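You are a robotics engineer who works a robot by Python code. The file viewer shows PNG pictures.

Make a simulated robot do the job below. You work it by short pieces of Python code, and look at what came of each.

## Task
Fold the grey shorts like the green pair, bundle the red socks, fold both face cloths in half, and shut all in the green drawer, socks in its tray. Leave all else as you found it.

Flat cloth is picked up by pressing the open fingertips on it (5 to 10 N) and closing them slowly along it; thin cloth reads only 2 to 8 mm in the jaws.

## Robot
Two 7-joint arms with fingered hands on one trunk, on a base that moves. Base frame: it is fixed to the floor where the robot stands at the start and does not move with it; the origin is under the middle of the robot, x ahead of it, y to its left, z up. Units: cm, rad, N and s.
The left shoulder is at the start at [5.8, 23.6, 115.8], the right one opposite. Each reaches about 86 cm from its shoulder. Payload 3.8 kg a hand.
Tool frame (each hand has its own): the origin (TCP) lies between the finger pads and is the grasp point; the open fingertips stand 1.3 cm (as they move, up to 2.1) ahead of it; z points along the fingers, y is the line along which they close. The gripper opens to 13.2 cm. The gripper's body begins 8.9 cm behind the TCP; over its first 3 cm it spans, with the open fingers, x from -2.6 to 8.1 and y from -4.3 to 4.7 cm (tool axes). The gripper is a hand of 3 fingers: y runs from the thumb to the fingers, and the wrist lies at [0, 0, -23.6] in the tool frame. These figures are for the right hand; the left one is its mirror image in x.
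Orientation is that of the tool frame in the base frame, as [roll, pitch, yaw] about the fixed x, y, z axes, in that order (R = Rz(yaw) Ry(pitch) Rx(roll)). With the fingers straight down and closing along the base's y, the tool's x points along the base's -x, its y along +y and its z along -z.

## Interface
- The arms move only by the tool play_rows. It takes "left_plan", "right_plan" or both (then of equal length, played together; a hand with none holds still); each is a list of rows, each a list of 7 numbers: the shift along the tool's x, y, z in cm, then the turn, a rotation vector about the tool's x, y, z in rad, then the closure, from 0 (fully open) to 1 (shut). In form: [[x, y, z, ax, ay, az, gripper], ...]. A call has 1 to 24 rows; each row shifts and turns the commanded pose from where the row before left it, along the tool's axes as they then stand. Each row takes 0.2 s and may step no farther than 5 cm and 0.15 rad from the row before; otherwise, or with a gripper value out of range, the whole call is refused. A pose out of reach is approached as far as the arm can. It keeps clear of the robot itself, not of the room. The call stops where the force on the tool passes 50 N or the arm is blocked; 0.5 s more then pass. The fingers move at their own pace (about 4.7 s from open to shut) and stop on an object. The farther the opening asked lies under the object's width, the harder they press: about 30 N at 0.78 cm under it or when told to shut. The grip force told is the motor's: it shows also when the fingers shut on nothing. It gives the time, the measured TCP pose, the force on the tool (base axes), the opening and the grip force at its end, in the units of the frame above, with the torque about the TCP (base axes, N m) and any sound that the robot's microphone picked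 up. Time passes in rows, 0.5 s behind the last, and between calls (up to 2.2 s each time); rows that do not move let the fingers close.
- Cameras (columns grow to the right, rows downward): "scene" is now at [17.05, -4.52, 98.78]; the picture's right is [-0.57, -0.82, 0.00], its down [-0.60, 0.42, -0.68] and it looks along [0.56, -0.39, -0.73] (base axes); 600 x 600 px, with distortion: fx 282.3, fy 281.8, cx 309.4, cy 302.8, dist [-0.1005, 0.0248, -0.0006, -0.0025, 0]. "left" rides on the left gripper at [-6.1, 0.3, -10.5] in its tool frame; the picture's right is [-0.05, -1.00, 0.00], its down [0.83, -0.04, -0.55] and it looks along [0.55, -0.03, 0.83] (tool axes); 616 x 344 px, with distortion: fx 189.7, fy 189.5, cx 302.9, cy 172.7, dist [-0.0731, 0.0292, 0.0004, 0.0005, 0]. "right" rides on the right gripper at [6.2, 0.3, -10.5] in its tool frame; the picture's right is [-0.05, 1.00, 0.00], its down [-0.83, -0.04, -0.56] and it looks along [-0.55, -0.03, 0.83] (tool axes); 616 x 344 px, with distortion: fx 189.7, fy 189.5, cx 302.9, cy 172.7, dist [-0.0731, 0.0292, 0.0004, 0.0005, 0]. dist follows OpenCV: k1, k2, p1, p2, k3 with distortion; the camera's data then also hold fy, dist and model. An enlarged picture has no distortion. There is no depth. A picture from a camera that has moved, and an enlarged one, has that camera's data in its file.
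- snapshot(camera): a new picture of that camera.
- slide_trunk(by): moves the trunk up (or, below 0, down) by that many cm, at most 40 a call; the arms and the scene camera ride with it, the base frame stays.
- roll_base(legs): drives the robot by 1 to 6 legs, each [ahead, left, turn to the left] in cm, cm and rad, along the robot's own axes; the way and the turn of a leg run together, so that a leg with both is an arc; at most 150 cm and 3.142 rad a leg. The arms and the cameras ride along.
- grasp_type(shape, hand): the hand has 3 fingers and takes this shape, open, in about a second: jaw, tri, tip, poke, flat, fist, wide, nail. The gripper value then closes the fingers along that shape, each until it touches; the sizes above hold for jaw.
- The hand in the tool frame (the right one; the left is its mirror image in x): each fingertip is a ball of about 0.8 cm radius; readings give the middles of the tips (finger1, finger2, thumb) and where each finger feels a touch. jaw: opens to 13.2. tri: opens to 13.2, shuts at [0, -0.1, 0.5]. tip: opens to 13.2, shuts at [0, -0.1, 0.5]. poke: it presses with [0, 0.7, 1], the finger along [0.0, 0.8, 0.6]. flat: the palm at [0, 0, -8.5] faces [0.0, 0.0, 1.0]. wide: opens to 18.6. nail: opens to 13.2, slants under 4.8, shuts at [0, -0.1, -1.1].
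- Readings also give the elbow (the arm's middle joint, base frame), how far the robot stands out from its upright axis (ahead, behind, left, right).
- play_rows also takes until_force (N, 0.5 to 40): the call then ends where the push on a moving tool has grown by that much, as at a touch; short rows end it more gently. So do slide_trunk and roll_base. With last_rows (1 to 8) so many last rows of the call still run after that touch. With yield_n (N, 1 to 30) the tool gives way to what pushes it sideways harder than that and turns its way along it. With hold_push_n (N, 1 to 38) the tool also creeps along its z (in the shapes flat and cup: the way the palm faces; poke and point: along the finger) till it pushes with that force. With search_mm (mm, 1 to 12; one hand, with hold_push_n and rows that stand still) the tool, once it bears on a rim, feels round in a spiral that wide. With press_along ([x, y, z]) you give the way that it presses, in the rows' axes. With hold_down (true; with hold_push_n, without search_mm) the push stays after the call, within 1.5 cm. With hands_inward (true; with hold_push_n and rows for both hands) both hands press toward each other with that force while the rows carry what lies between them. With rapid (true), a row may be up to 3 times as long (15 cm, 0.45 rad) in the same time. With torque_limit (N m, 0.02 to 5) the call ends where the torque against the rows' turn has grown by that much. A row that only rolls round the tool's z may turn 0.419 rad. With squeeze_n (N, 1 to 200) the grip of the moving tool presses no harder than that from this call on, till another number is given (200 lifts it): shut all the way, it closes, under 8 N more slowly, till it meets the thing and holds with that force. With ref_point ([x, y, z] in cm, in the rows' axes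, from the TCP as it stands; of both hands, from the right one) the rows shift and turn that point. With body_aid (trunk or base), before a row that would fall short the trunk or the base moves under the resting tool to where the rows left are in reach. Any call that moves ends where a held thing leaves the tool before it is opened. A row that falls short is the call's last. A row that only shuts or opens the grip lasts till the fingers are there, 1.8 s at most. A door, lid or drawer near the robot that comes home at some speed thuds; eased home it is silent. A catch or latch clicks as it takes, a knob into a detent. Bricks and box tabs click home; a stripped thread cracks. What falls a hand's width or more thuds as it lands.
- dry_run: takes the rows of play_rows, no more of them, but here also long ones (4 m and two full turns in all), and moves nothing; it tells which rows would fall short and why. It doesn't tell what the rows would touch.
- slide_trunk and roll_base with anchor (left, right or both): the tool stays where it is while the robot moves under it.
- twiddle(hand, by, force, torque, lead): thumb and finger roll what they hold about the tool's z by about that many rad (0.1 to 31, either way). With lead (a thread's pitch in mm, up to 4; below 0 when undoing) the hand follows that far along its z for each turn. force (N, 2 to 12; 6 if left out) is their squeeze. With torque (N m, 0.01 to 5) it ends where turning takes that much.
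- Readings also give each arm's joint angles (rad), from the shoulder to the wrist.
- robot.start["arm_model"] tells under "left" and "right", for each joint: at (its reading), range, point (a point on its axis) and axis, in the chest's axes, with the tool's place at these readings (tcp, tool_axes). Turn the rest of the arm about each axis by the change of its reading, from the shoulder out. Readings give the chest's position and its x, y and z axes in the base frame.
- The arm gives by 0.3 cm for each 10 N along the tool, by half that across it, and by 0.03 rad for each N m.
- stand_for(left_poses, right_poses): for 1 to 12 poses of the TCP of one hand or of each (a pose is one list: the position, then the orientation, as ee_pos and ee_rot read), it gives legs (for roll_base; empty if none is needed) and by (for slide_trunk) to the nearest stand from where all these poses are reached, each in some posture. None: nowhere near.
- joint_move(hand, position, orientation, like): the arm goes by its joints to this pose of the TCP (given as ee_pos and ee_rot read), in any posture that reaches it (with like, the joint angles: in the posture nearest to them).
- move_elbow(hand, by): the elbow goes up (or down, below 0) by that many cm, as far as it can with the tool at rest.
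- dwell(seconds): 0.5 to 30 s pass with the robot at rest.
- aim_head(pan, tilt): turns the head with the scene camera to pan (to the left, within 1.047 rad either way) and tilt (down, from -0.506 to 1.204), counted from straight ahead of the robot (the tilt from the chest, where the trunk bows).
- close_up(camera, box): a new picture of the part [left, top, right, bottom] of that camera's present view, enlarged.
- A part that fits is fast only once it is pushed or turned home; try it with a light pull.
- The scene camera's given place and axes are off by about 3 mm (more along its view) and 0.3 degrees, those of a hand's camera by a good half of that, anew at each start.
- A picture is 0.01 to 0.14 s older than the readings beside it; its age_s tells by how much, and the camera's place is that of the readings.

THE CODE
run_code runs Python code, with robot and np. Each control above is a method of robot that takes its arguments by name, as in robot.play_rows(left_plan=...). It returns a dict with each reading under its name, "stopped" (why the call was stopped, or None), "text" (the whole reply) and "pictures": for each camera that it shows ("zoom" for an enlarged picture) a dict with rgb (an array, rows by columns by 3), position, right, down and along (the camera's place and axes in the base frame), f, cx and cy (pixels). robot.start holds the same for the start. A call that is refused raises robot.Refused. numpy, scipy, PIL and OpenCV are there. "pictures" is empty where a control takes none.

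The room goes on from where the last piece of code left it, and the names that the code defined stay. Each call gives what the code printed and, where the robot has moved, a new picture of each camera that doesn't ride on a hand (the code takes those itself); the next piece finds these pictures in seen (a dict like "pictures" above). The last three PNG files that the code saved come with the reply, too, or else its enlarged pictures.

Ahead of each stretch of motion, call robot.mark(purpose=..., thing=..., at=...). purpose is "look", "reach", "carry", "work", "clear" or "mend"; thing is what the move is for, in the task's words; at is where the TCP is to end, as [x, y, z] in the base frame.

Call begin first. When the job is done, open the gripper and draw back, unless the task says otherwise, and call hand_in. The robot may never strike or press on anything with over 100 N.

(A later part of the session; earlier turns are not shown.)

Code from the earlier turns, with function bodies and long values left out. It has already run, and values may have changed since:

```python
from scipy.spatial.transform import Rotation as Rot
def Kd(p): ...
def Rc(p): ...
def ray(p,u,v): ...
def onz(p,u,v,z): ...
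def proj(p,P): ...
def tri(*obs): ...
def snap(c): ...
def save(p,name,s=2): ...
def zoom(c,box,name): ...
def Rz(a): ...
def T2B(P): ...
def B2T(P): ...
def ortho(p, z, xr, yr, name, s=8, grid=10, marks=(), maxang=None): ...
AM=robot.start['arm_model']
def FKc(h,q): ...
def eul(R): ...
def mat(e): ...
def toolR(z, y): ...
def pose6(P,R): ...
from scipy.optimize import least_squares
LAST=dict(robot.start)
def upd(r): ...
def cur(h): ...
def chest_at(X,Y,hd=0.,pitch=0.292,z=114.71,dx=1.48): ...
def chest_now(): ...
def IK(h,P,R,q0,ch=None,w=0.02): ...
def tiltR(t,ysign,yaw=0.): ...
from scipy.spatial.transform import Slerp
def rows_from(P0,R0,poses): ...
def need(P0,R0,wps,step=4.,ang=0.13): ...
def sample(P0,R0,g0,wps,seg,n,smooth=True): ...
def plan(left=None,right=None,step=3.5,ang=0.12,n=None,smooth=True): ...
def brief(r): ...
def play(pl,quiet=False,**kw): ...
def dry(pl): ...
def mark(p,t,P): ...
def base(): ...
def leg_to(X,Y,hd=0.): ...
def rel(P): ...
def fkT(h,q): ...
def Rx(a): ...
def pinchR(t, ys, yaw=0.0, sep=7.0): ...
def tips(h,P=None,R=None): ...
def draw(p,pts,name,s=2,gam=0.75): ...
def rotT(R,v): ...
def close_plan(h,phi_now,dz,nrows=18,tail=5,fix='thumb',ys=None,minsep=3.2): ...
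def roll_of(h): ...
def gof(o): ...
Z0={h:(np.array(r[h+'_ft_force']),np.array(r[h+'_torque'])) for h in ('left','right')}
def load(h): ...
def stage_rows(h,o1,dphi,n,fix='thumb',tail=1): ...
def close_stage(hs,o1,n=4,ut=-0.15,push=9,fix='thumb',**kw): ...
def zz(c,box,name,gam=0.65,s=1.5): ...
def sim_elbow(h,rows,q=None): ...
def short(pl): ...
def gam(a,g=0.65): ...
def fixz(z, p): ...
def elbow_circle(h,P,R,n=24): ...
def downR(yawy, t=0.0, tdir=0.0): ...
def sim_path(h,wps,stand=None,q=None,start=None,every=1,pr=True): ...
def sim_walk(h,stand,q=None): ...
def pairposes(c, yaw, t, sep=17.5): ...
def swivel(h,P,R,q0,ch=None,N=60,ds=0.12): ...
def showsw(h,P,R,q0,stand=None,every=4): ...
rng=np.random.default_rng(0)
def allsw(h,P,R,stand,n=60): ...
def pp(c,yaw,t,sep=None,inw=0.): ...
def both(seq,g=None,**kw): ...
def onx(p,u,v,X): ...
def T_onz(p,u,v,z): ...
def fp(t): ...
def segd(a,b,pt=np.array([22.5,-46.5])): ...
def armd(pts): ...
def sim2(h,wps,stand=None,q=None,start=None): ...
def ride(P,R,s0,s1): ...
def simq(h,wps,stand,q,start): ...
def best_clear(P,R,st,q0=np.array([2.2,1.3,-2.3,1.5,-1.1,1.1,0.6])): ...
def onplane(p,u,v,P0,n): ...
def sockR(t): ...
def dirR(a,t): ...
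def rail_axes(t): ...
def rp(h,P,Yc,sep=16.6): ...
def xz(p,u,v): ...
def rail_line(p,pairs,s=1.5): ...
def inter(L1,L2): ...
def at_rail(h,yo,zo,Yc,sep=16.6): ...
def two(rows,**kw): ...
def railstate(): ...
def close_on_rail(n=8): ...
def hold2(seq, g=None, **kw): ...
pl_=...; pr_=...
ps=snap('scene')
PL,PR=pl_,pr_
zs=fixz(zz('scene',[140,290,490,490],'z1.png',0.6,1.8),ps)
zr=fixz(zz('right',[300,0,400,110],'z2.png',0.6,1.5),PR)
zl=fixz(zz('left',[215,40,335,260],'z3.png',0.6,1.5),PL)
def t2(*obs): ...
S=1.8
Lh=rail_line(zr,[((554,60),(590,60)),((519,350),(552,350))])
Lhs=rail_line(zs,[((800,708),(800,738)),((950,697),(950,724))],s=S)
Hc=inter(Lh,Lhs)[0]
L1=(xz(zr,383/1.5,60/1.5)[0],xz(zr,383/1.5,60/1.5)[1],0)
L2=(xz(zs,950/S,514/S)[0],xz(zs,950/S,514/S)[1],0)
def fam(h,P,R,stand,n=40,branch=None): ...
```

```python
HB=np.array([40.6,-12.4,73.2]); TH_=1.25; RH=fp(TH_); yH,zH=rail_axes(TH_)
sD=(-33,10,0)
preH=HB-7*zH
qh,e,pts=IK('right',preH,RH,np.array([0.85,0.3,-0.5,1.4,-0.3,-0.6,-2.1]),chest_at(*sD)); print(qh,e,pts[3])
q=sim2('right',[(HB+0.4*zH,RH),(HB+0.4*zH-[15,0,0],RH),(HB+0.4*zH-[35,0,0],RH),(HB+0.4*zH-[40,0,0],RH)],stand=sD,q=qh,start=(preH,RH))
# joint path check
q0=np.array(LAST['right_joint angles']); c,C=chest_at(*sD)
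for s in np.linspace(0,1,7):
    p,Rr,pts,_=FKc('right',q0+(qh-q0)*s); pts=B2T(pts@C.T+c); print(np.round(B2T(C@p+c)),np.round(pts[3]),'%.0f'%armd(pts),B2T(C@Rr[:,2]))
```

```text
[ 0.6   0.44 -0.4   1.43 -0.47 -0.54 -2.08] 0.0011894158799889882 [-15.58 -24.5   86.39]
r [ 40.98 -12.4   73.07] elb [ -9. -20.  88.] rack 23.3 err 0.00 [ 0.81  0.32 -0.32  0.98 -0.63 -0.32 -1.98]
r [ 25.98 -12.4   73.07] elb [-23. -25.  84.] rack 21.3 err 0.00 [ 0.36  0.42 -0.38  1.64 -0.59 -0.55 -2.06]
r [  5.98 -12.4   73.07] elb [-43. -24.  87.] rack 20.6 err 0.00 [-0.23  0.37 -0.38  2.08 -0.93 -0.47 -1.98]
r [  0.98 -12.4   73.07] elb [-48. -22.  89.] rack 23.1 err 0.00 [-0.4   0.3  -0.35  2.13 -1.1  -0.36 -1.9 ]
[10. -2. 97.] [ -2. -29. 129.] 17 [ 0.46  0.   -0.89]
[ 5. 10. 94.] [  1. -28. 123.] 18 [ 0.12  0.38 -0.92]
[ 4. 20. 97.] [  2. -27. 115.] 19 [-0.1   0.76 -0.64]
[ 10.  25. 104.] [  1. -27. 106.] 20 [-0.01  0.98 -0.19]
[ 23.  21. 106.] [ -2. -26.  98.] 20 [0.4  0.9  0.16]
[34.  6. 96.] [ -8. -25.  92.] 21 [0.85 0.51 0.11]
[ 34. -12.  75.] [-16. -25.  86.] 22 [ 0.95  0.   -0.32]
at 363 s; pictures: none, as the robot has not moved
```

```python
def jpath(h,q0,q1,st,n=7,pr=True):
    c,C=chest_at(*st); o=[]
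    for s in np.linspace(0,1,n):
        p,Rr,pts,_=FKc(h,q0+(q1-q0)*s); pts=B2T(pts@C.T+c); o.append(B2T(C@p+c))
        if pr: print('   ',np.round(o[-1]),np.round(pts[3]),'%.0f'%armd(pts),B2T(C@Rr[:,2]))
    o=np.array(o); d=o[-1]-o[0]; dev=[np.linalg.norm(p-(o[0]+d*np.clip((p-o[0])@d/max(d@d,1e-6),0,1))) for p in o]
    return max(dev),np.linalg.norm(np.diff(o,axis=0),axis=1).sum()
s0=(*base()[0],base()[1])
stR=ride(*cur('right'),s0,sD)
from scipy.optimize import minimize
# choose the end posture (natural wrist) and a mid pose that keep the swing small
for Pm,tm,yw in [((22,-8,86),0.8,0.2),((24,-6,84),0.8,0.35),((24,-8,82),0.75,0.3)]:
    Rm=dirR(yw,tm)
    qm=sim2('right',[(Pm,Rm)],stand=sD,start=stR)
    for qs in ([1.5,0.7,-1.7,1.4,-0.2,-0.8,-0.9],[1.0,0.65,-1.0,1.4,-0.4,-0.7,-1.5]):
        q1,e,pts=IK('right',preH,RH,np.array(qs),chest_at(*sD)); print('  end',q1,np.round(pts[3]),jpath('right',qm,q1,sD,pr=False))
```

```text
r [22. -8. 86.] elb [ -3. -35. 119.] rack 11.9 err 0.00 [ 1.77  1.2  -1.9   2.14 -2.76  0.89  1.77]
  end [ 1.33  0.84 -1.79  1.45 -0.39 -0.98 -0.85] [ -1. -29. 104.] (np.float64(16.3445718550348), np.float64(49.93360415748132))
  end [ 0.85  0.76 -0.98  1.44 -0.52 -0.76 -1.44] [ -9. -31.  94.] (np.float64(19.536975832023508), np.float64(59.37934498623487))
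r [24. -6. 84.] elb [ -2. -34. 118.] rack 12.5 err 0.00 [ 1.72  1.16 -1.88  2.01 -2.79  0.71  1.65]
  end [ 1.33  0.84 -1.79  1.45 -0.39 -0.98 -0.85] [ -1. -29. 104.] (np.float64(13.609071940116314), np.float64(45.00288969325364))
  end [ 0.85  0.76 -0.98  1.44 -0.52 -0.76 -1.44] [ -9. -31.  94.] (np.float64(16.911800368304945), np.float64(53.8939679602335))
r [24. -8. 82.] elb [ -2. -34. 117.] rack 12.5 err 0.00 [ 1.7   1.15 -1.9   1.97 -2.74  0.7   1.64]
  end [ 1.33  0.84 -1.79  1.45 -0.39 -0.98 -0.85] [ -1. -29. 104.] (np.float64(14.2183909833358), np.float64(44.38017198076696))
  end [ 0.85  0.76 -0.98  1.44 -0.52 -0.76 -1.44] [ -9. -31.  94.] (np.float64(18.153860000377538), np.float64(53.83468526424959))
at 363 s; pictures: none, as the robot has not moved
```

```python
def cross_path(h,q0,P0,P1,R1,qguess,st,n=14,q5m=-1.15,sm=0.55):
    ch=chest_at(*st); c,C=ch
    q1,e,_=IK(h,np.array(P1,float),R1,np.array(qguess,float),ch)
    out=[]; q=q0.copy()
    for i in range(1,n+1):
        s=i/n; P=P0+(np.array(P1)-P0)*s
        q5=np.interp(s,[0,sm,1],[q0[4],q5m,q1[4]]); q6=np.interp(s,[0,sm,1],[q0[5],0,q1[5]])
        qn=q0+(q1-q0)*s
        pc=C.T@(T2B(P)-c); Rt=C.T@Slerp([0,1],Rot.from_matrix([RS0[h],R1]))(s).as_matrix()
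        def f(x):
            qq=np.r_[x[:4],q5,q6,x[4]]; p,Rr,_,_=FKc(h,qq)
            return np.r_[(p-pc)*5,3*Rot.from_matrix(Rt.T@Rr).as_rotvec(),4*(x[:4]-qn[:4])]
        x=least_squares(f,np.r_[q[:4],q[6]]).x; q=np.r_[x[:4],q5,q6,x[4]]
        p,Rr,pts,_=FKc(h,q); out.append((P,C@Rr,q.copy(),B2T(pts@C.T+c)))
    return out,q1
stL=ride(*cur('left'),s0,sD); RS0={'right':stR[1],'left':stL[1]}
oR,q1=cross_path('right',np.array(LAST['right_joint angles']),stR[0],preH,RH,[1.5,0.6,-1.9,1.4,-0.1,-0.9,-0.8],sD)
for P,R,q,pts in oR: print(np.round(P),B2T(R[:,2]),q,np.round(pts[3]),'%.0f'%armd(pts))
q=sim2('right',[(P,R) for P,R,_,_ in oR],stand=sD,start=stR)
```

```text
[12. -3. 96.] [ 0.39  0.08 -0.92] [ 2.18  1.19 -1.8   2.3  -1.8   1.08  1.62] [ -4. -32. 129.] 15
[13. -3. 95.] [ 0.32  0.17 -0.93] [ 2.15  1.24 -1.85  2.2  -1.7   0.92  1.4 ] [ -5. -33. 128.] 13
[15. -4. 93.] [ 0.28  0.28 -0.92] [ 2.1   1.28 -1.9   2.12 -1.6   0.76  1.18] [ -5. -34. 127.] 12
[17. -5. 92.] [ 0.28  0.39 -0.88] [ 2.04  1.31 -1.94  2.04 -1.51  0.6   0.95] [ -6. -36. 126.] 11
[18. -6. 90.] [ 0.31  0.48 -0.82] [ 1.97  1.33 -1.96  1.98 -1.41  0.44  0.72] [ -6. -36. 124.] 10
[20. -6. 88.] [ 0.36  0.54 -0.76] [ 1.89  1.33 -1.98  1.93 -1.31  0.27  0.5 ] [ -6. -37. 123.] 10
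[22. -7. 87.] [ 0.44  0.58 -0.69] [ 1.82  1.32 -2.    1.88 -1.22  0.11  0.29] [ -6. -37. 121.] 9
[24. -8. 85.] [ 0.52  0.59 -0.62] [ 1.75  1.29 -2.    1.83 -1.11 -0.05  0.09] [ -5. -37. 119.] 10
[25. -9. 83.] [ 0.61  0.56 -0.56] [ 1.68  1.25 -2.01  1.8  -0.98 -0.21 -0.12] [ -5. -37. 117.] 10
[27. -9. 82.] [ 0.7  0.5 -0.5] [ 1.61  1.2  -2.    1.76 -0.85 -0.37 -0.3 ] [ -4. -36. 115.] 11
[ 29. -10.  80.] [ 0.79  0.42 -0.45] [ 1.56  1.13 -1.99  1.71 -0.73 -0.54 -0.45] [ -3. -35. 113.] 12
[ 31. -11.  79.] [ 0.86  0.3  -0.41] [ 1.51  1.05 -1.98  1.66 -0.6  -0.7  -0.58] [ -2. -33. 111.] 13
[ 32. -12.  77.] [ 0.92  0.17 -0.37] [ 1.47  0.94 -1.97  1.57 -0.47 -0.86 -0.67] [ -1. -31. 109.] 16
[ 34. -12.  75.] [ 0.95 -0.   -0.32] [ 1.44  0.81 -1.97  1.44 -0.34 -1.02 -0.73] [  0. -28. 106.] 19
r [11.6  -2.6  96.38] elb [ -4. -32. 128.] rack 14.6 err 0.00 [ 2.14  1.2  -1.74  2.3  -1.8   1.12  1.61]
r [13.32 -3.35 94.76] elb [ -4. -34. 127.] rack 12.7 err 0.00 [ 2.06  1.25 -1.75  2.2  -1.71  0.98  1.39]
r [15.04 -4.11 93.15] elb [ -5. -35. 125.] rack 11.1 err 0.00 [ 1.98  1.3  -1.74  2.12 -1.63  0.84  1.17]
r [16.76 -4.86 91.54] elb [ -6. -37. 123.] rack 9.8 err 0.00 [ 1.88  1.34 -1.73  2.05 -1.56  0.7   0.96]
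r [18.48 -5.61 89.92] elb [ -7. -38. 121.] rack 8.8 err 0.00 [ 1.78  1.36 -1.71  1.98 -1.49  0.55  0.75]
r [20.2  -6.37 88.31] elb [ -7. -38. 119.] rack 8.1 err 0.00 [ 1.68  1.37 -1.69  1.93 -1.46  0.41  0.58]
r [21.92 -7.12 86.7 ] elb [ -7. -39. 118.] rack 7.7 err 0.00 [ 1.59  1.36 -1.68  1.88 -1.48  0.26  0.47]
r [23.64 -7.88 85.09] elb [ -7. -39. 115.] rack 7.4 err 0.01 [ 1.46  1.34 -1.62  1.84 -1.76  0.14  0.63]
r [25.36 -8.63 83.47] elb [ -9. -40. 109.] rack 6.6 err 0.01 [ 1.13  1.27 -1.25  1.8  -2.19  0.2   0.83]
r [27.08 -9.38 81.86] elb [-11. -39. 103.] rack 6.8 err 0.00 [ 0.89  1.15 -0.97  1.75 -2.49  0.28  0.91]
r [ 28.8  -10.14  80.25] elb [-13. -37.  98.] rack 8.0 err 0.00 [ 0.74  1.   -0.77  1.71 -2.75  0.36  0.94]
r [ 30.52 -10.89  78.63] elb [-16. -32.  90.] rack 10.9 err 0.01 [ 0.58  0.71 -0.46  1.64 -2.83  0.47  0.63]
r [ 32.24 -11.65  77.02] elb [-19. -18.  83.] rack 20.6 err 0.01 [ 0.5   0.16  0.06  1.55 -2.83  0.56 -0.11]
r [ 33.96 -12.4   75.41] elb [-17.  -5.  85.] rack 32.5 err 0.01 [ 0.64 -0.26  0.55  1.43 -2.83  0.45 -0.74]
at 363 s; pictures: none, as the robot has not moved
```

```python
def opt_mid(h,Pend,Rend,st,xmax=26):
    q0=np.array(LAST[h+'_joint angles']); c,C=chest_at(*st); rg=np.array(AM[h]['range'])
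    def ev(q):
        Ps=[];Rs=[];dm=1e9
        for s in np.linspace(0,1,7):
            p,Rr,pts,_=FKc(h,q0+(q-q0)*s); Ps.append(B2T(C@p+c)); Rs.append(C@Rr)
            if h=='right': dm=min(dm,armd(B2T(pts@C.T+c)))
        Ps.append(np.array(Pend)); Rs.append(Rend)
        Lp=np.linalg.norm(np.diff(Ps,axis=0),axis=1).sum(); La=sum(Rot.from_matrix(a.T@b).magnitude() for a,b in zip(Rs[:-1],Rs[1:]))
        return Lp,La,dm,np.array(Ps),Rs
    def f(q):
        Lp,La,dm,Ps,Rs=ev(q)
        return Lp+10*La+3*max(0,14-dm)+3*max(0,Ps[:-1,0].max()-xmax)+0.2*np.sum((Ps[-2]-(Ps[0]*0.4+Ps[-1]*0.6))**2)*0.1
    b=[(a+.15,b_-.15) for a,b_ in rg]; b[5]=(-1.0,-0.4); b[4]=(-1.2,0.3); b[2]=(-2.3,0); b[3]=(0.8,2.3)
    best=min((minimize(f,np.array(x0),bounds=b,method='L-BFGS-B') for x0 in ([1.8,0.9,-2.1,1.8,-1.0,-0.4,0.0],[2.0,0.6,-2.2,1.9,-0.5,-0.4,-0.3])),key=lambda s:s.fun)
    Lp,La,dm,Ps,Rs=ev(best.x); print(h,best.x,'len %.0f ang %.2f rack %.0f'%(Lp,La,dm)); print(np.round(Ps)); print(B2T(Rs[-2][:,2]))
    return best.x,Ps[-2],Rs[-2]
qmR,PmR,RmR=opt_mid('right',preH,RH,sD)
q=sim2('right',[(preH,RH),(HB+0.4*zH,RH),(HB+0.4*zH-[15,0,0],RH),(HB+0.4*zH-[35,0,0],RH)],stand=sD,q=qmR,start=(PmR,RmR))
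```

```text
right [ 1.8   1.09 -2.3   1.69 -1.2  -0.4   0.32] len 42 ang 2.02 rack 14
[[ 10.  -2.  97.]
 [  9.   0.  92.]
 [ 10.   2.  88.]
 [ 12.   2.  86.]
 [ 16.   1.  83.]
 [ 21.  -2.  81.]
 [ 26.  -9.  80.]
 [ 34. -12.  75.]]
[ 0.61  0.56 -0.57]
r [ 33.96 -12.4   75.41] elb [  4. -21. 110.] rack 16.0 err 0.00 [ 1.69  0.63 -2.44  1.43 -0.18 -1.11 -0.37]
r [ 40.98 -12.4   73.07] elb [  3. -18. 106.] rack 26.2 err 0.00 [ 1.58  0.5  -2.41  0.98 -0.18 -0.83 -0.32]
r [ 25.98 -12.4   73.07] elb [  3. -22. 109.] rack 24.2 err 0.00 [ 1.63  0.65 -2.46  1.65 -0.22 -1.36 -0.38]
r [  5.98 -12.4   73.07] elb [  1. -24. 102.] rack 22.4 err 0.00 [ 1.41  0.63 -2.53  2.09 -0.39 -1.98 -0.46]
at 363 s; pictures: none, as the robot has not moved
```

```python
mark('reach','green drawer',HB)
r=upd(robot.roll_base(legs=[leg_to(*sD)])); brief(r); print(base())
if not r['stopped']:
    st=(*base()[0],base()[1])
    Pm,Rm=ride(PmR,RmR,sD,st)
    p6=pose6(Pm,Rm)
    try:
        r=upd(robot.joint_move(hand='right',position=p6[:3],orientation=p6[3:],like=[float(v) for v in qmR])); brief(r)
    except robot.Refused as e: print('refused',e)
    r=upd(robot.aim_head(pan=-0.25,tilt=0.45))
```

```text
t 365.5 stopped: None
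  left [10.11 15.2  98.02] z [ 0.48 -0.01 -0.88] F [ 0.44 -0.39 -0.1 ] open 5.97 gf 0.1 q [ 2.19  0.87 -1.68  2.27 -1.85  1.3   1.92] elb [  1.08  42.93 129.8 ]
  right [10.14 -1.74 98.1 ] z [ 0.48  0.   -0.88] F [0.29 0.09 0.1 ] open 5.97 gf 0.1 q [ 2.19  1.11 -1.74  2.39 -1.89  1.24  1.82] elb [ -2.28 -29.58 129.9 ]
   > stops so far: 2
(array([-32.9 ,   9.94]), -0.007000000000000006)
t 368.8 stopped: None
  left [10.13 15.23 97.96] z [ 0.48 -0.01 -0.88] F [ 0.63 -0.01  0.1 ] open 5.97 gf 0.0 q [ 2.2   0.87 -1.68  2.27 -1.85  1.3   1.92] elb [  1.04  43.02 129.8 ]
  right [25.92 -8.97 79.97] z [ 0.61  0.56 -0.56] F [ 0.35  0.22 -0.1 ] open 5.97 gf 0.1 q [ 1.72  1.12 -2.21  1.7  -1.19 -0.36  0.26] elb [ -1.83 -33.94 117.31]
   > stops so far: 2
at 370 s; pictures: scene
```

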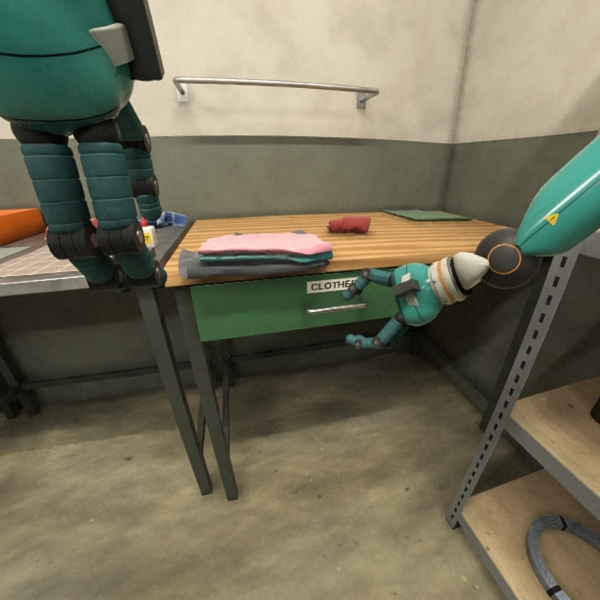

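```python
pl=plan(right=[(preH,RH,gof(3.4))],step=2.0); dry(pl)
r=play(pl)
S=swivel('right',cur('right')[0],RH,np.array(LAST['right_joint angles']))
print([tuple(np.round(e)) for q,e in S[::4]])
r=upd(robot.move_elbow(hand='right',by=-20)); brief(r)
pr_=snap('right'); save(gam(pr_['rgb']),'r.png'); ps=snap('scene')
zr=fixz(zz('right',[230,40,390,200],'z1.png',0.6,1.5),pr_)
```

```text
every row is in reach
right fingertips at the last pose, as now bent (base frame): [[27.6, -23.1, 71.7], [28.3, -20.8, 71.7], [30.2, -22.6, 79.0]]
t 372.2 stopped: None
  left [10.13 15.23 97.97] z [ 0.48 -0.01 -0.88] F [ 0.82 -0.27  0.1 ] open 5.97 gf 0.1 q [ 2.19  0.87 -1.68  2.27 -1.85  1.3   1.92] elb [  1.04  43.02 129.8 ]
  right [ 33.99 -12.43  75.43] z [ 0.95 -0.   -0.32] F [0.48 0.15 0.4 ] open 3.31 gf 0.0 q [ 1.51  0.76 -2.11  1.44 -0.29 -1.06 -0.63] elb [  1.74 -26.01 107.6 ]
   > right joints allow a turn about the tool's z of: [6.283, -2.618]
   > stops so far: 2
[(np.float64(4.0), np.float64(-20.0), np.float64(111.0)), (np.float64(2.0), np.float64(-25.0), np.float64(108.0)), (np.float64(-0.0), np.float64(-29.0), np.float64(105.0)), (np.float64(-4.0), np.float64(-31.0), np.float64(101.0)), (np.float64(-7.0), np.float64(-31.0), np.float64(97.0)), (np.float64(-11.0), np.float64(-30.0), np.float64(92.0)), (np.float64(-14.0), np.float64(-27.0), np.float64(88.0)), (np.float64(-16.0), np.float64(-23.0), np.float64(86.0)), (np.float64(-18.0), np.float64(-19.0), np.float64(84.0)), (np.float64(-18.0), np.float64(-15.0), np.float64(84.0))]
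t 374.8 stopped: None
  left [10.11 15.24 97.94] z [ 0.48 -0.01 -0.88] F [ 0.51  0.06 -0.2 ] open 5.97 gf 0.1 q [ 2.19  0.87 -1.68  2.27 -1.85  1.3   1.92] elb [  1.04  43.02 129.8 ]
  right [ 33.99 -12.48  75.43] z [ 0.95  0.   -0.32] F [0.45 0.25 0.4 ] open 3.31 gf 0.2 q [ 0.63  0.53 -0.54  1.42 -0.5  -0.59 -1.9 ] elb [-14.2  -26.64  88.3 ]
   > stops so far: 2
at 375 s; pictures: scene, r.png, z1.png
```

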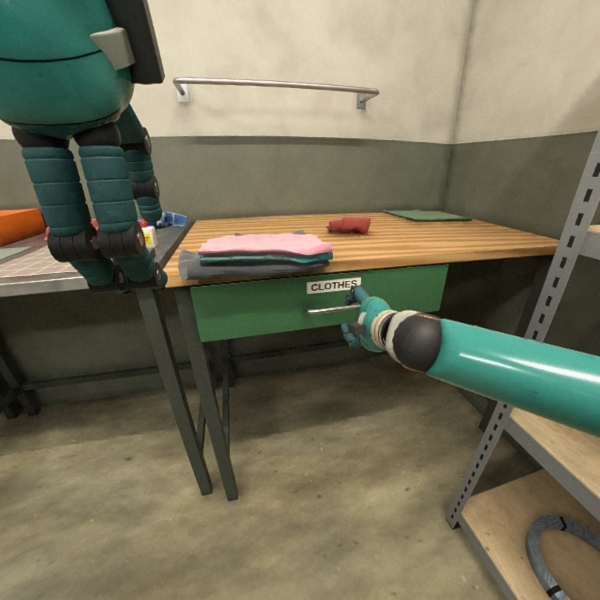

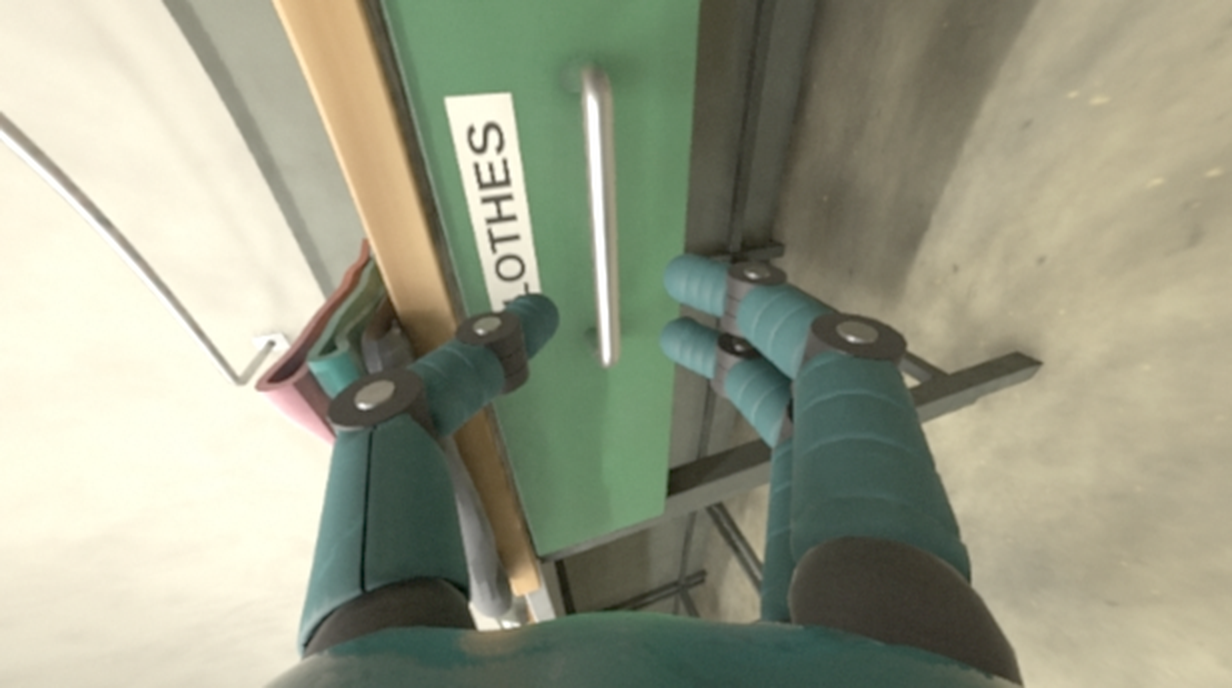

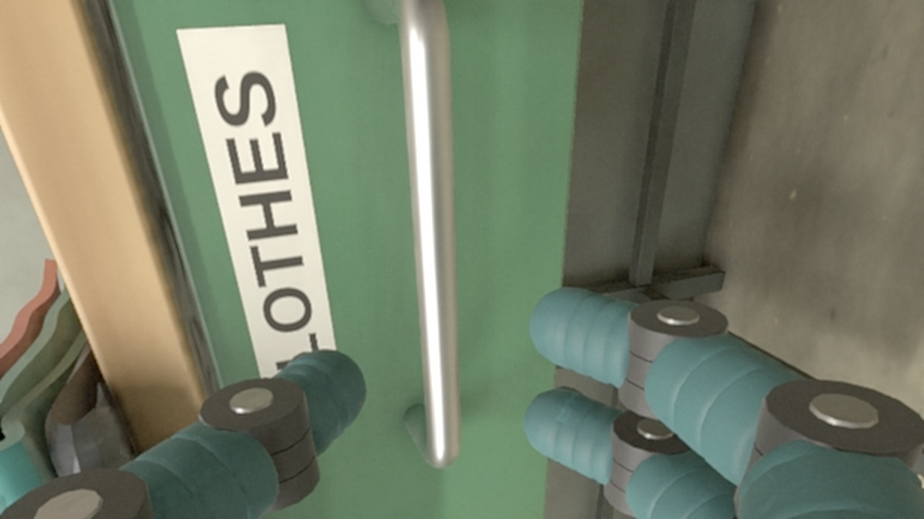

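```python
Lh2=rail_line(zr,[((405,100),(451,100)),((418,300),(456,300))])
print(Lh2[:3],inter(Lh2,Lh), 0.53/np.sin(Lh2[2]))
Hc=inter(Lh2,Lh)[0]; HB=np.array([Hc[0],-12.4,Hc[1]]); print(HB)
Z0['right']=(np.array(LAST['right_ft_force']),np.array(LAST['right_torque']))
if np.linalg.norm(HB-[40.6,-12.4,73.2])<0.6:
    r=play(plan(right=[(HB+0.3*zH,RH,None)],step=1.4))
    r=play({'right_plan':[[0,0,0,0,0,0,1.0]]*3},squeeze_n=24)
    print(LAST['right_fingertips'],LAST.get('right_touch'))
    pr_=snap('right'); save(gam(pr_['rgb']),'r.png')
```

```text
(array([23.91, 78.49]), np.float64(-0.30633736611295503), np.float64(0.03363947647915748)) (array([40.57, 73.22]), array([0.59, 0.53]), array([17.48, 34.51])) 15.758270578225131
[ 40.57 -12.4   73.22]
t 376.5 stopped: None
  left [10.11 15.22 97.97] z [ 0.48 -0.01 -0.88] F [ 0.63 -0.01 -0.1 ] open 5.97 gf 0.1 q [ 2.19  0.87 -1.68  2.27 -1.85  1.3   1.93] elb [  1.04  43.02 129.8 ]
  right [ 40.89 -12.43  73.22] z [ 0.95 -0.   -0.31] F [ 0.44 -0.07  0.4 ] open 3.31 gf 0.1 q [ 0.82  0.39 -0.47  0.97 -0.7  -0.38 -1.75] elb [ -8.58 -21.19  89.69]
   > right joints allow a turn about the tool's z of: [6.283, -2.793]
   > stops so far: 2
t 378.4 stopped: None
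  left [10.25 15.22 97.92] z [ 0.48 -0.01 -0.88] F [0.51 0.06 0.  ] open 5.97 gf 0.1 q [ 2.19  0.87 -1.68  2.27 -1.85  1.3   1.93] elb [  1.04  43.02 129.8 ]
  right [ 41.31 -12.43  73.24] z [ 0.95 -0.   -0.31] F [10.66  0.13  0.5 ] open 0.0 gf 23.8 q [ 0.83  0.38 -0.47  0.96 -0.71 -0.37 -1.75] elb [ -8.36 -21.    89.92]
   > left_mean force: [0.49, -0.18, -0.11]
   > right_mean force: [3.0, -0.92, 0.37]
   > right_touch: [[1.01, 0.37, -0.29], [-1.01, 0.31, -0.32], [0.04, -0.27, -0.35]]
   > right joints allow a turn about the tool's z of: [6.283, -2.793]
   > stops so far: 2
[[1.18, 0.26, 0.4], [-1.21, 0.4, 0.28], [-0.01, -0.47, 0.27]] [[1.01, 0.37, -0.29], [-1.01, 0.31, -0.32], [0.04, -0.27, -0.35]]
at 378 s; pictures: scene, r.png
```

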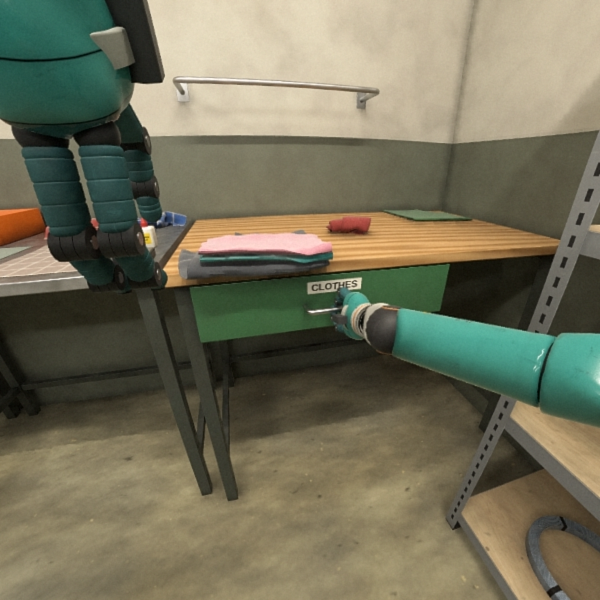

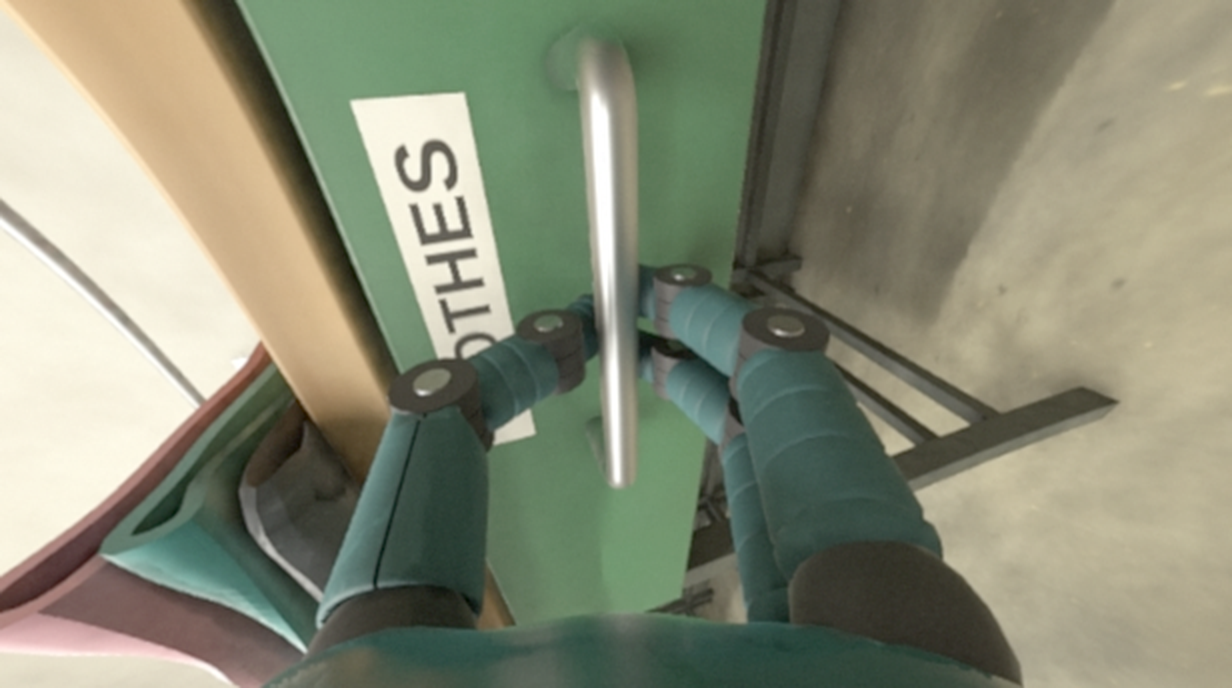

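```python
mark('work','green drawer',(8,-12.4,73.2))
def pullrows(dx,n,g=1.0):
    P,R=cur('right'); v=R.T@T2B([dx/n,0,0]); return [[float(v[0]),float(v[1]),float(v[2]),0,0,0,g] for _ in range(n)]
r=play({'right_plan':pullrows(-4,8)},until_force=28,yield_n=8)
print(LAST['right_fingertips'],LAST.get('right_touch'))
pr_=snap('right'); save(gam(pr_['rgb']),'r.png')
```

```text
t 380.4 stopped: None
  left [10.19 15.21 97.95] z [ 0.48 -0.01 -0.88] F [ 0.57  0.18 -0.2 ] open 5.97 gf 0.0 q [ 2.19  0.87 -1.68  2.27 -1.85  1.3   1.92] elb [  1.04  43.02 129.8 ]
  right [ 37.08 -12.45  73.24] z [ 0.95 -0.01 -0.31] F [ 5.08 -0.49  0.4 ] open 0.0 gf 23.6 q [ 0.71  0.45 -0.51  1.2  -0.64 -0.48 -1.8 ] elb [-11.91 -23.7   88.3 ]
   > right joints allow a turn about the tool's z of: [4.363, -2.618]
   > stops so far: 2
[[1.17, 0.19, 0.36], [-1.21, 0.08, 0.26], [0.1, -0.39, 0.12]] [[1.01, 0.37, -0.29], [-1.01, 0.31, -0.32], [0.04, -0.27, -0.35]]
at 380 s; pictures: scene, r.png
```

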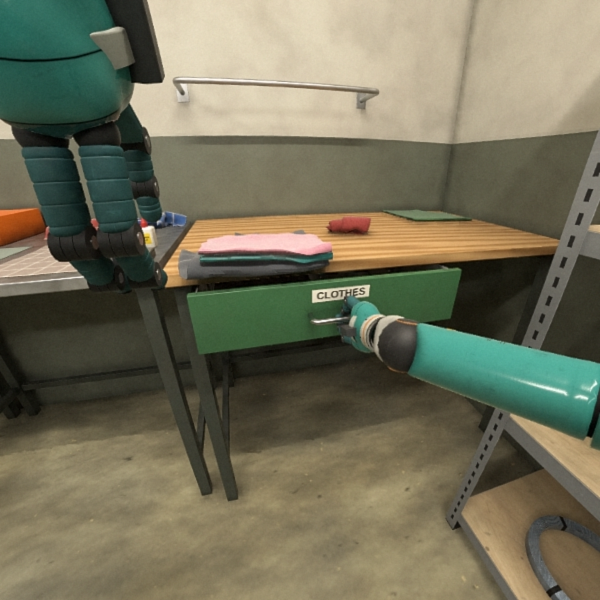

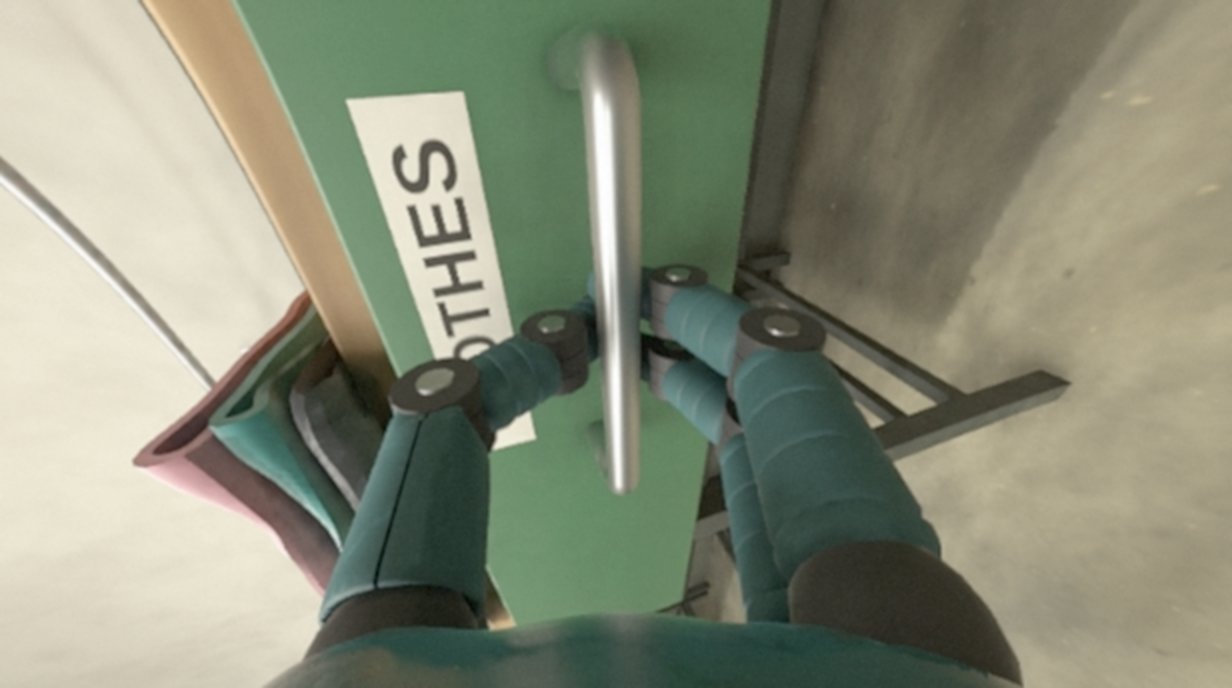

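```python
r=play({'right_plan':pullrows(-16,14)},yield_n=8)
pl_=snap('left'); save(gam(pl_['rgb']),'l.png')
```

```text
t 383.7 stopped: None
  left [10.18 15.21 97.97] z [ 0.48 -0.01 -0.88] F [0.57 0.18 0.  ] open 5.97 gf 0.1 q [ 2.19  0.87 -1.68  2.27 -1.85  1.3   1.92] elb [  1.04  43.02 129.8 ]
  right [ 20.96 -12.48  73.2 ] z [ 0.95 -0.01 -0.31] F [ 4.58 -0.23  0.3 ] open 0.0 gf 23.9 q [ 0.28  0.55 -0.54  1.78 -0.73 -0.68 -1.83] elb [-25.57 -29.21  86.  ]
   > right joints allow a turn about the tool's z of: [2.618, -2.618]
   > stops so far: 2
at 384 s; pictures: scene, l.png
```

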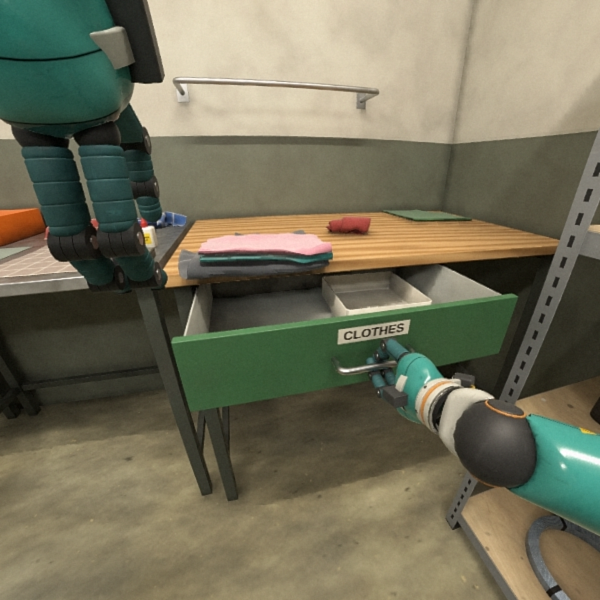

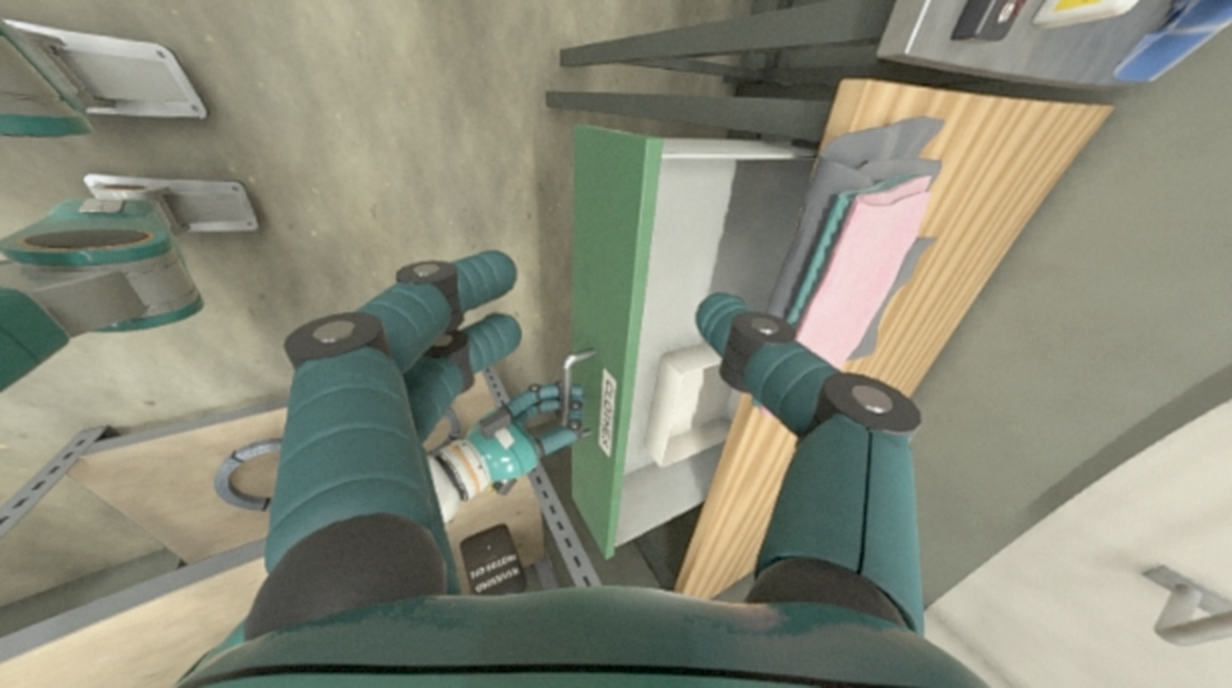

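```python
ps=snap('scene')
zs=fixz(zz('scene',[160,200,530,420],'z1.png',0.7,1.8),ps)
zl=fixz(zz('left',[270,55,430,285],'z2.png',0.9,2.0),pl_)
```

```text
at 384 s; pictures: z1.png, z2.png
```

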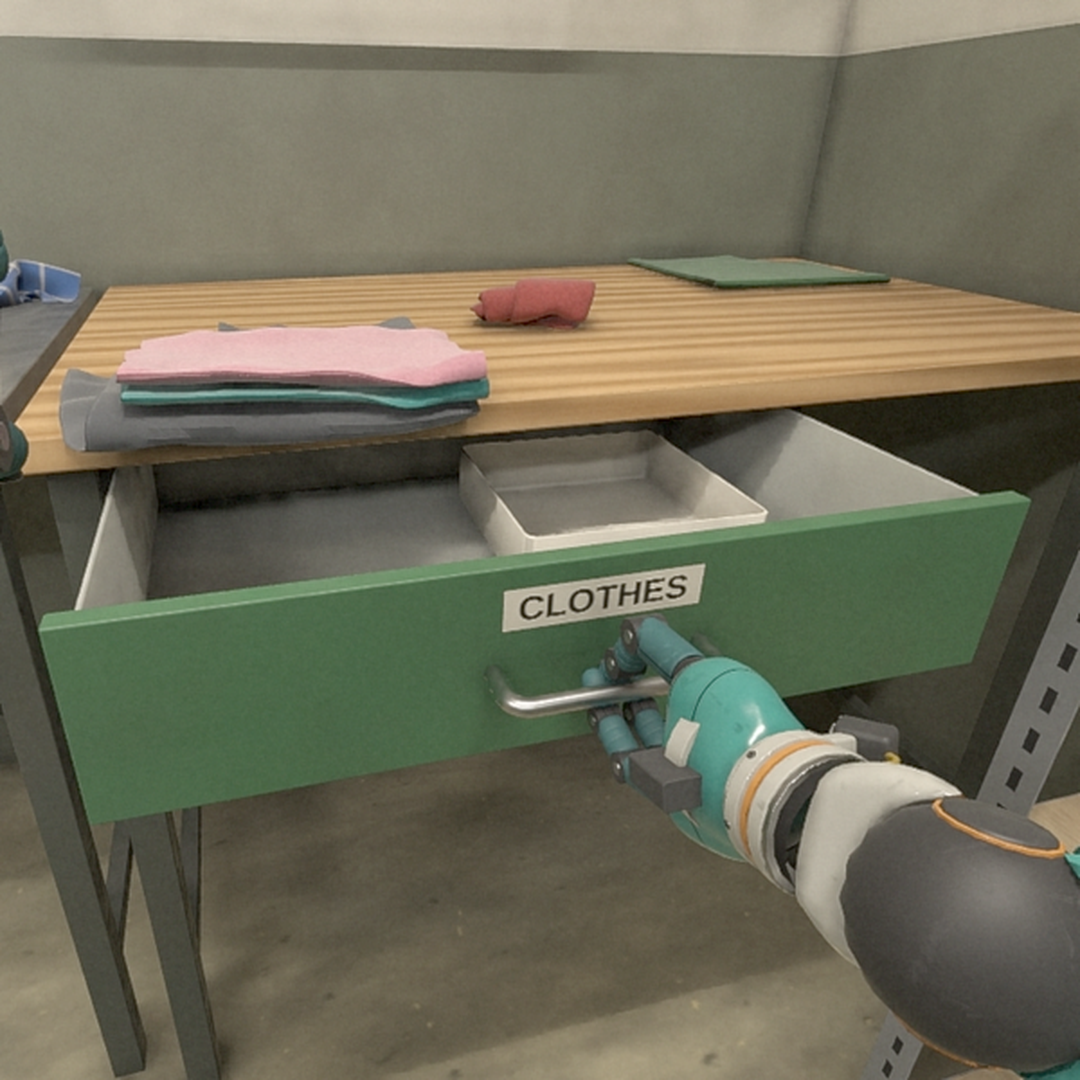

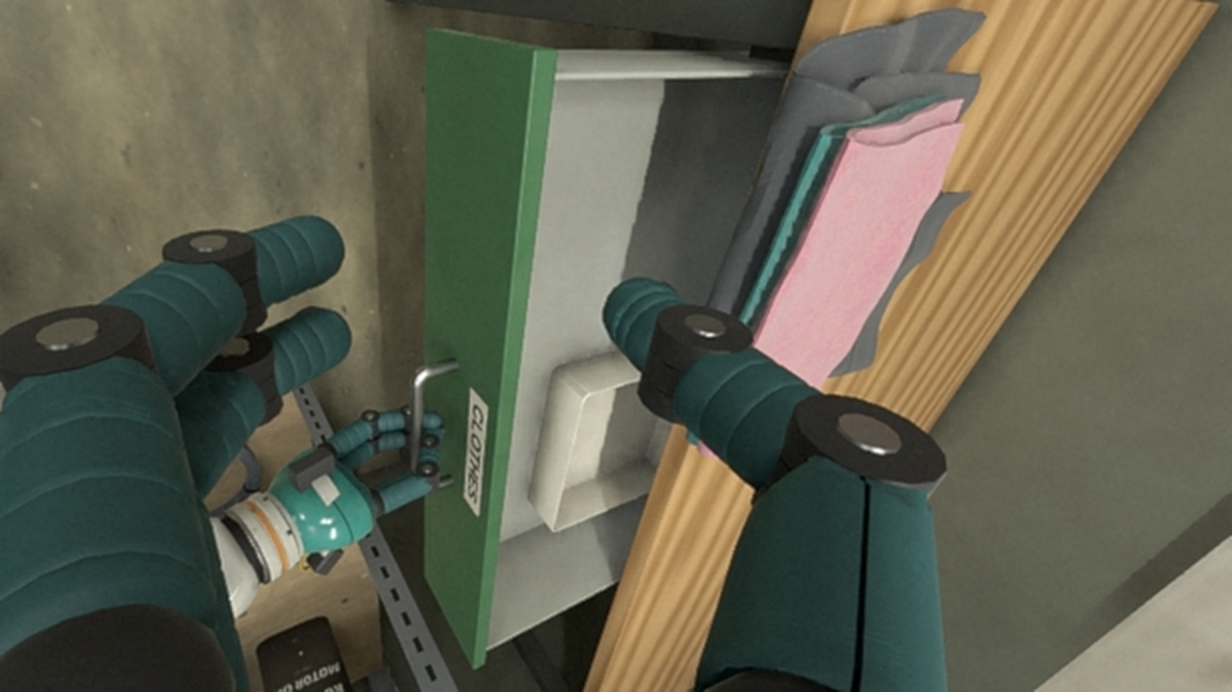

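```python
S=1.8
FLt,e=t2((zs,530/S,538/S),(zl,585/2,395/2)); print('tray front-left top',FLt,e)
FRt,e=t2((zs,766/S,513/S),(zl,553/2,530/2)); print('tray front-right top',FRt,e)
zt_=(FLt[2]+FRt[2])/2
print('tray back-left top',T_onz(zs,463/S,447/S,zt_),'back-right top',T_onz(zs,647/S,430/S,zt_))
print('front TL',t2((zs,40/S,629/S),(zl,536/2,47/2)),'front TL back',t2((zs,46/S,614/S),(zl,556/2,49/2)))
print('front TR',t2((zs,1029/S,499/S),(zl,478/2,668/2)))
print('front BL',t2((zs,91/S,822/S),(zl,428/2,30/2)))
for zf in (68,68.5,69):
    print(zf,'tray FL bottom',T_onz(zl,553/2,370/2,zf),'tray BL bottom',T_onz(zs,461/S,490/S,zf),'floor back-left',T_onz(zs,158/S,510/S,zf),'floor left',T_onz(zs,148/S,598/S,zf),T_onz(zl,560/2,81/2,zf))
print('left wall top',T_onz(zl,560/2,66/2,79),T_onz(zs,80/S,606/S,79),T_onz(zs,112/S,470/S,79),'right wall top',T_onz(zs,975/S,494/S,79),T_onz(zs,790/S,411/S,79))
```

```text
tray front-left top [ 38.45 -13.77  73.81] [0.21, 0.21]
tray front-right top [ 37.59 -34.96  73.94] [0.23, 0.23]
tray back-left top [ 60.1  -14.75  73.87] back-right top [ 60.23 -36.25  73.87]
front TL (array([23.27, 18.81, 80.47]), [0.08, 0.08]) front TL back (array([24.47, 18.72, 80.59]), [0.09, 0.09])
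front TR (array([ 23.75, -44.42,  80.35]), [0.15, 0.15])
front BL (array([23.27, 18.67, 67.17]), [0.01, 0.01])
68 tray FL bottom [ 38.39 -14.1   68.  ] tray BL bottom [ 62.14 -15.27  68.  ] floor back-left [64.94 17.1  68.  ] floor left [46.81 16.93 68.  ] [34.43 15.38 68.  ]
68.5 tray FL bottom [ 37.97 -13.64  68.5 ] tray BL bottom [ 61.05 -14.93  68.5 ] floor back-left [63.81 16.97 68.5 ] floor left [45.95 16.8  68.5 ] [34.05 15.45 68.5 ]
69 tray FL bottom [ 37.54 -13.19  69.  ] tray BL bottom [ 59.96 -14.6   69.  ] floor back-left [62.67 16.84 69.  ] floor left [45.08 16.67 69.  ] [33.67 15.53 69.  ]
left wall top [25.98 17.81 79.  ] [27.73 17.73 79.  ] [48.85 18.19 79.  ] right wall top [ 27.97 -44.95  79.  ] [ 48.73 -44.75  79.  ]
at 384 s; pictures: none, as the robot has not moved
```

```python
r=play({'right_plan':pullrows(-5,5)},yield_n=8,quiet=True)
r=play({'right_plan':pullrows(-14,24)},yield_n=8,until_force=7)
print(r['text'].split('head pan')[1])
pl_=snap('left'); save(gam(pl_['rgb'],0.9),'l.png')
```

```text
t 390.8 stopped: stopped in row 23 (right hand): the force on the tool changed by as much as was asked; the commanded pose now lies on the row's line, as far along as the tool got
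  left [10.16 15.21 97.96] z [ 0.48 -0.01 -0.88] F [ 0.44 -0.07  0.3 ] open 5.97 gf 0.1 q [ 2.19  0.87 -1.68  2.27 -1.85  1.3   1.93] elb [  1.04  43.02 129.8 ]
  right [  4.01 -12.48  73.13] z [ 0.95 -0.01 -0.31] F [4.79 0.78 0.4 ] open 0.0 gf 24.4 q [-0.19  0.57 -0.57  2.1  -1.11 -0.68 -1.67] elb [-41.03 -30.11  88.8 ]
   > right joints allow a turn about the tool's z of: [3.665, -1.745]
   > stops so far: 2
   > stopped in row 23 (right hand): the force on the tool changed by as much as was asked; the commanded pose now lies on the row's line, as far along as the tool got
, tilt: [-0.25, 0.449]
stops so far: 2
stopped in row 23 (right hand): the force on the tool changed by as much as was asked; the commanded pose now lies on the row's line, as far along as the tool got
at 391 s; pictures: scene, l.png
```

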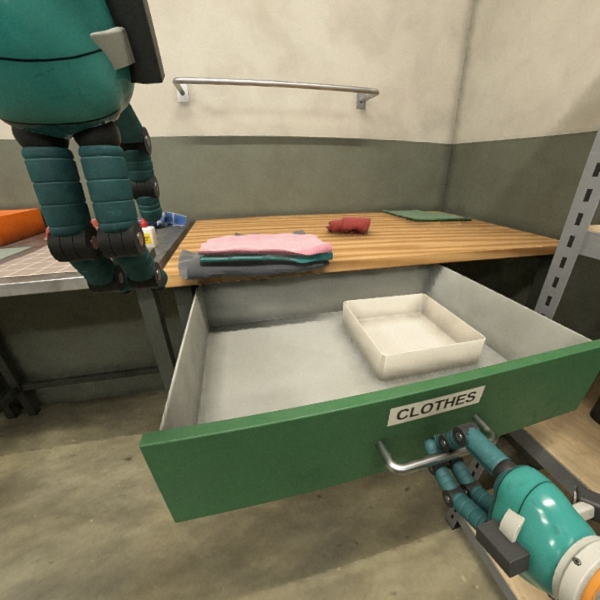

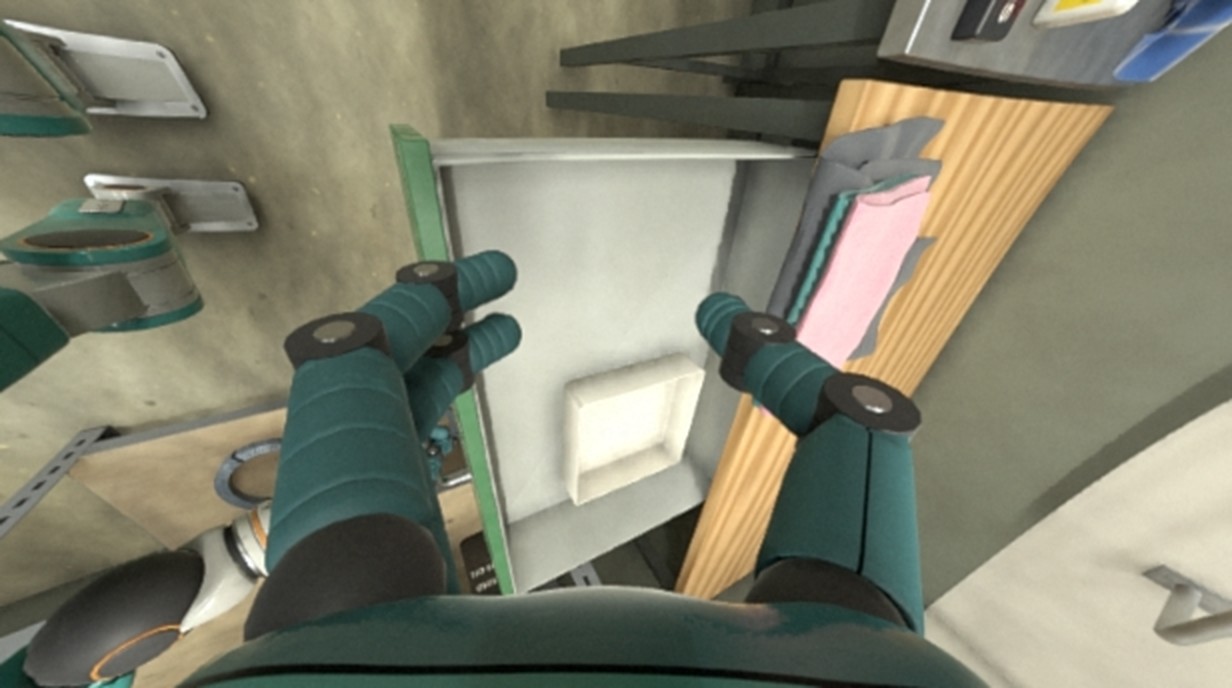

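```python
ps=snap('scene'); PL=pl_
zs=fixz(zz('scene',[130,220,530,470],'z1.png',0.9,1.8),ps)
zl=fixz(zz('left',[200,55,420,295],'z2.png',1.3,2.0),pl_)
```

```text
at 391 s; pictures: z1.png, z2.png
```

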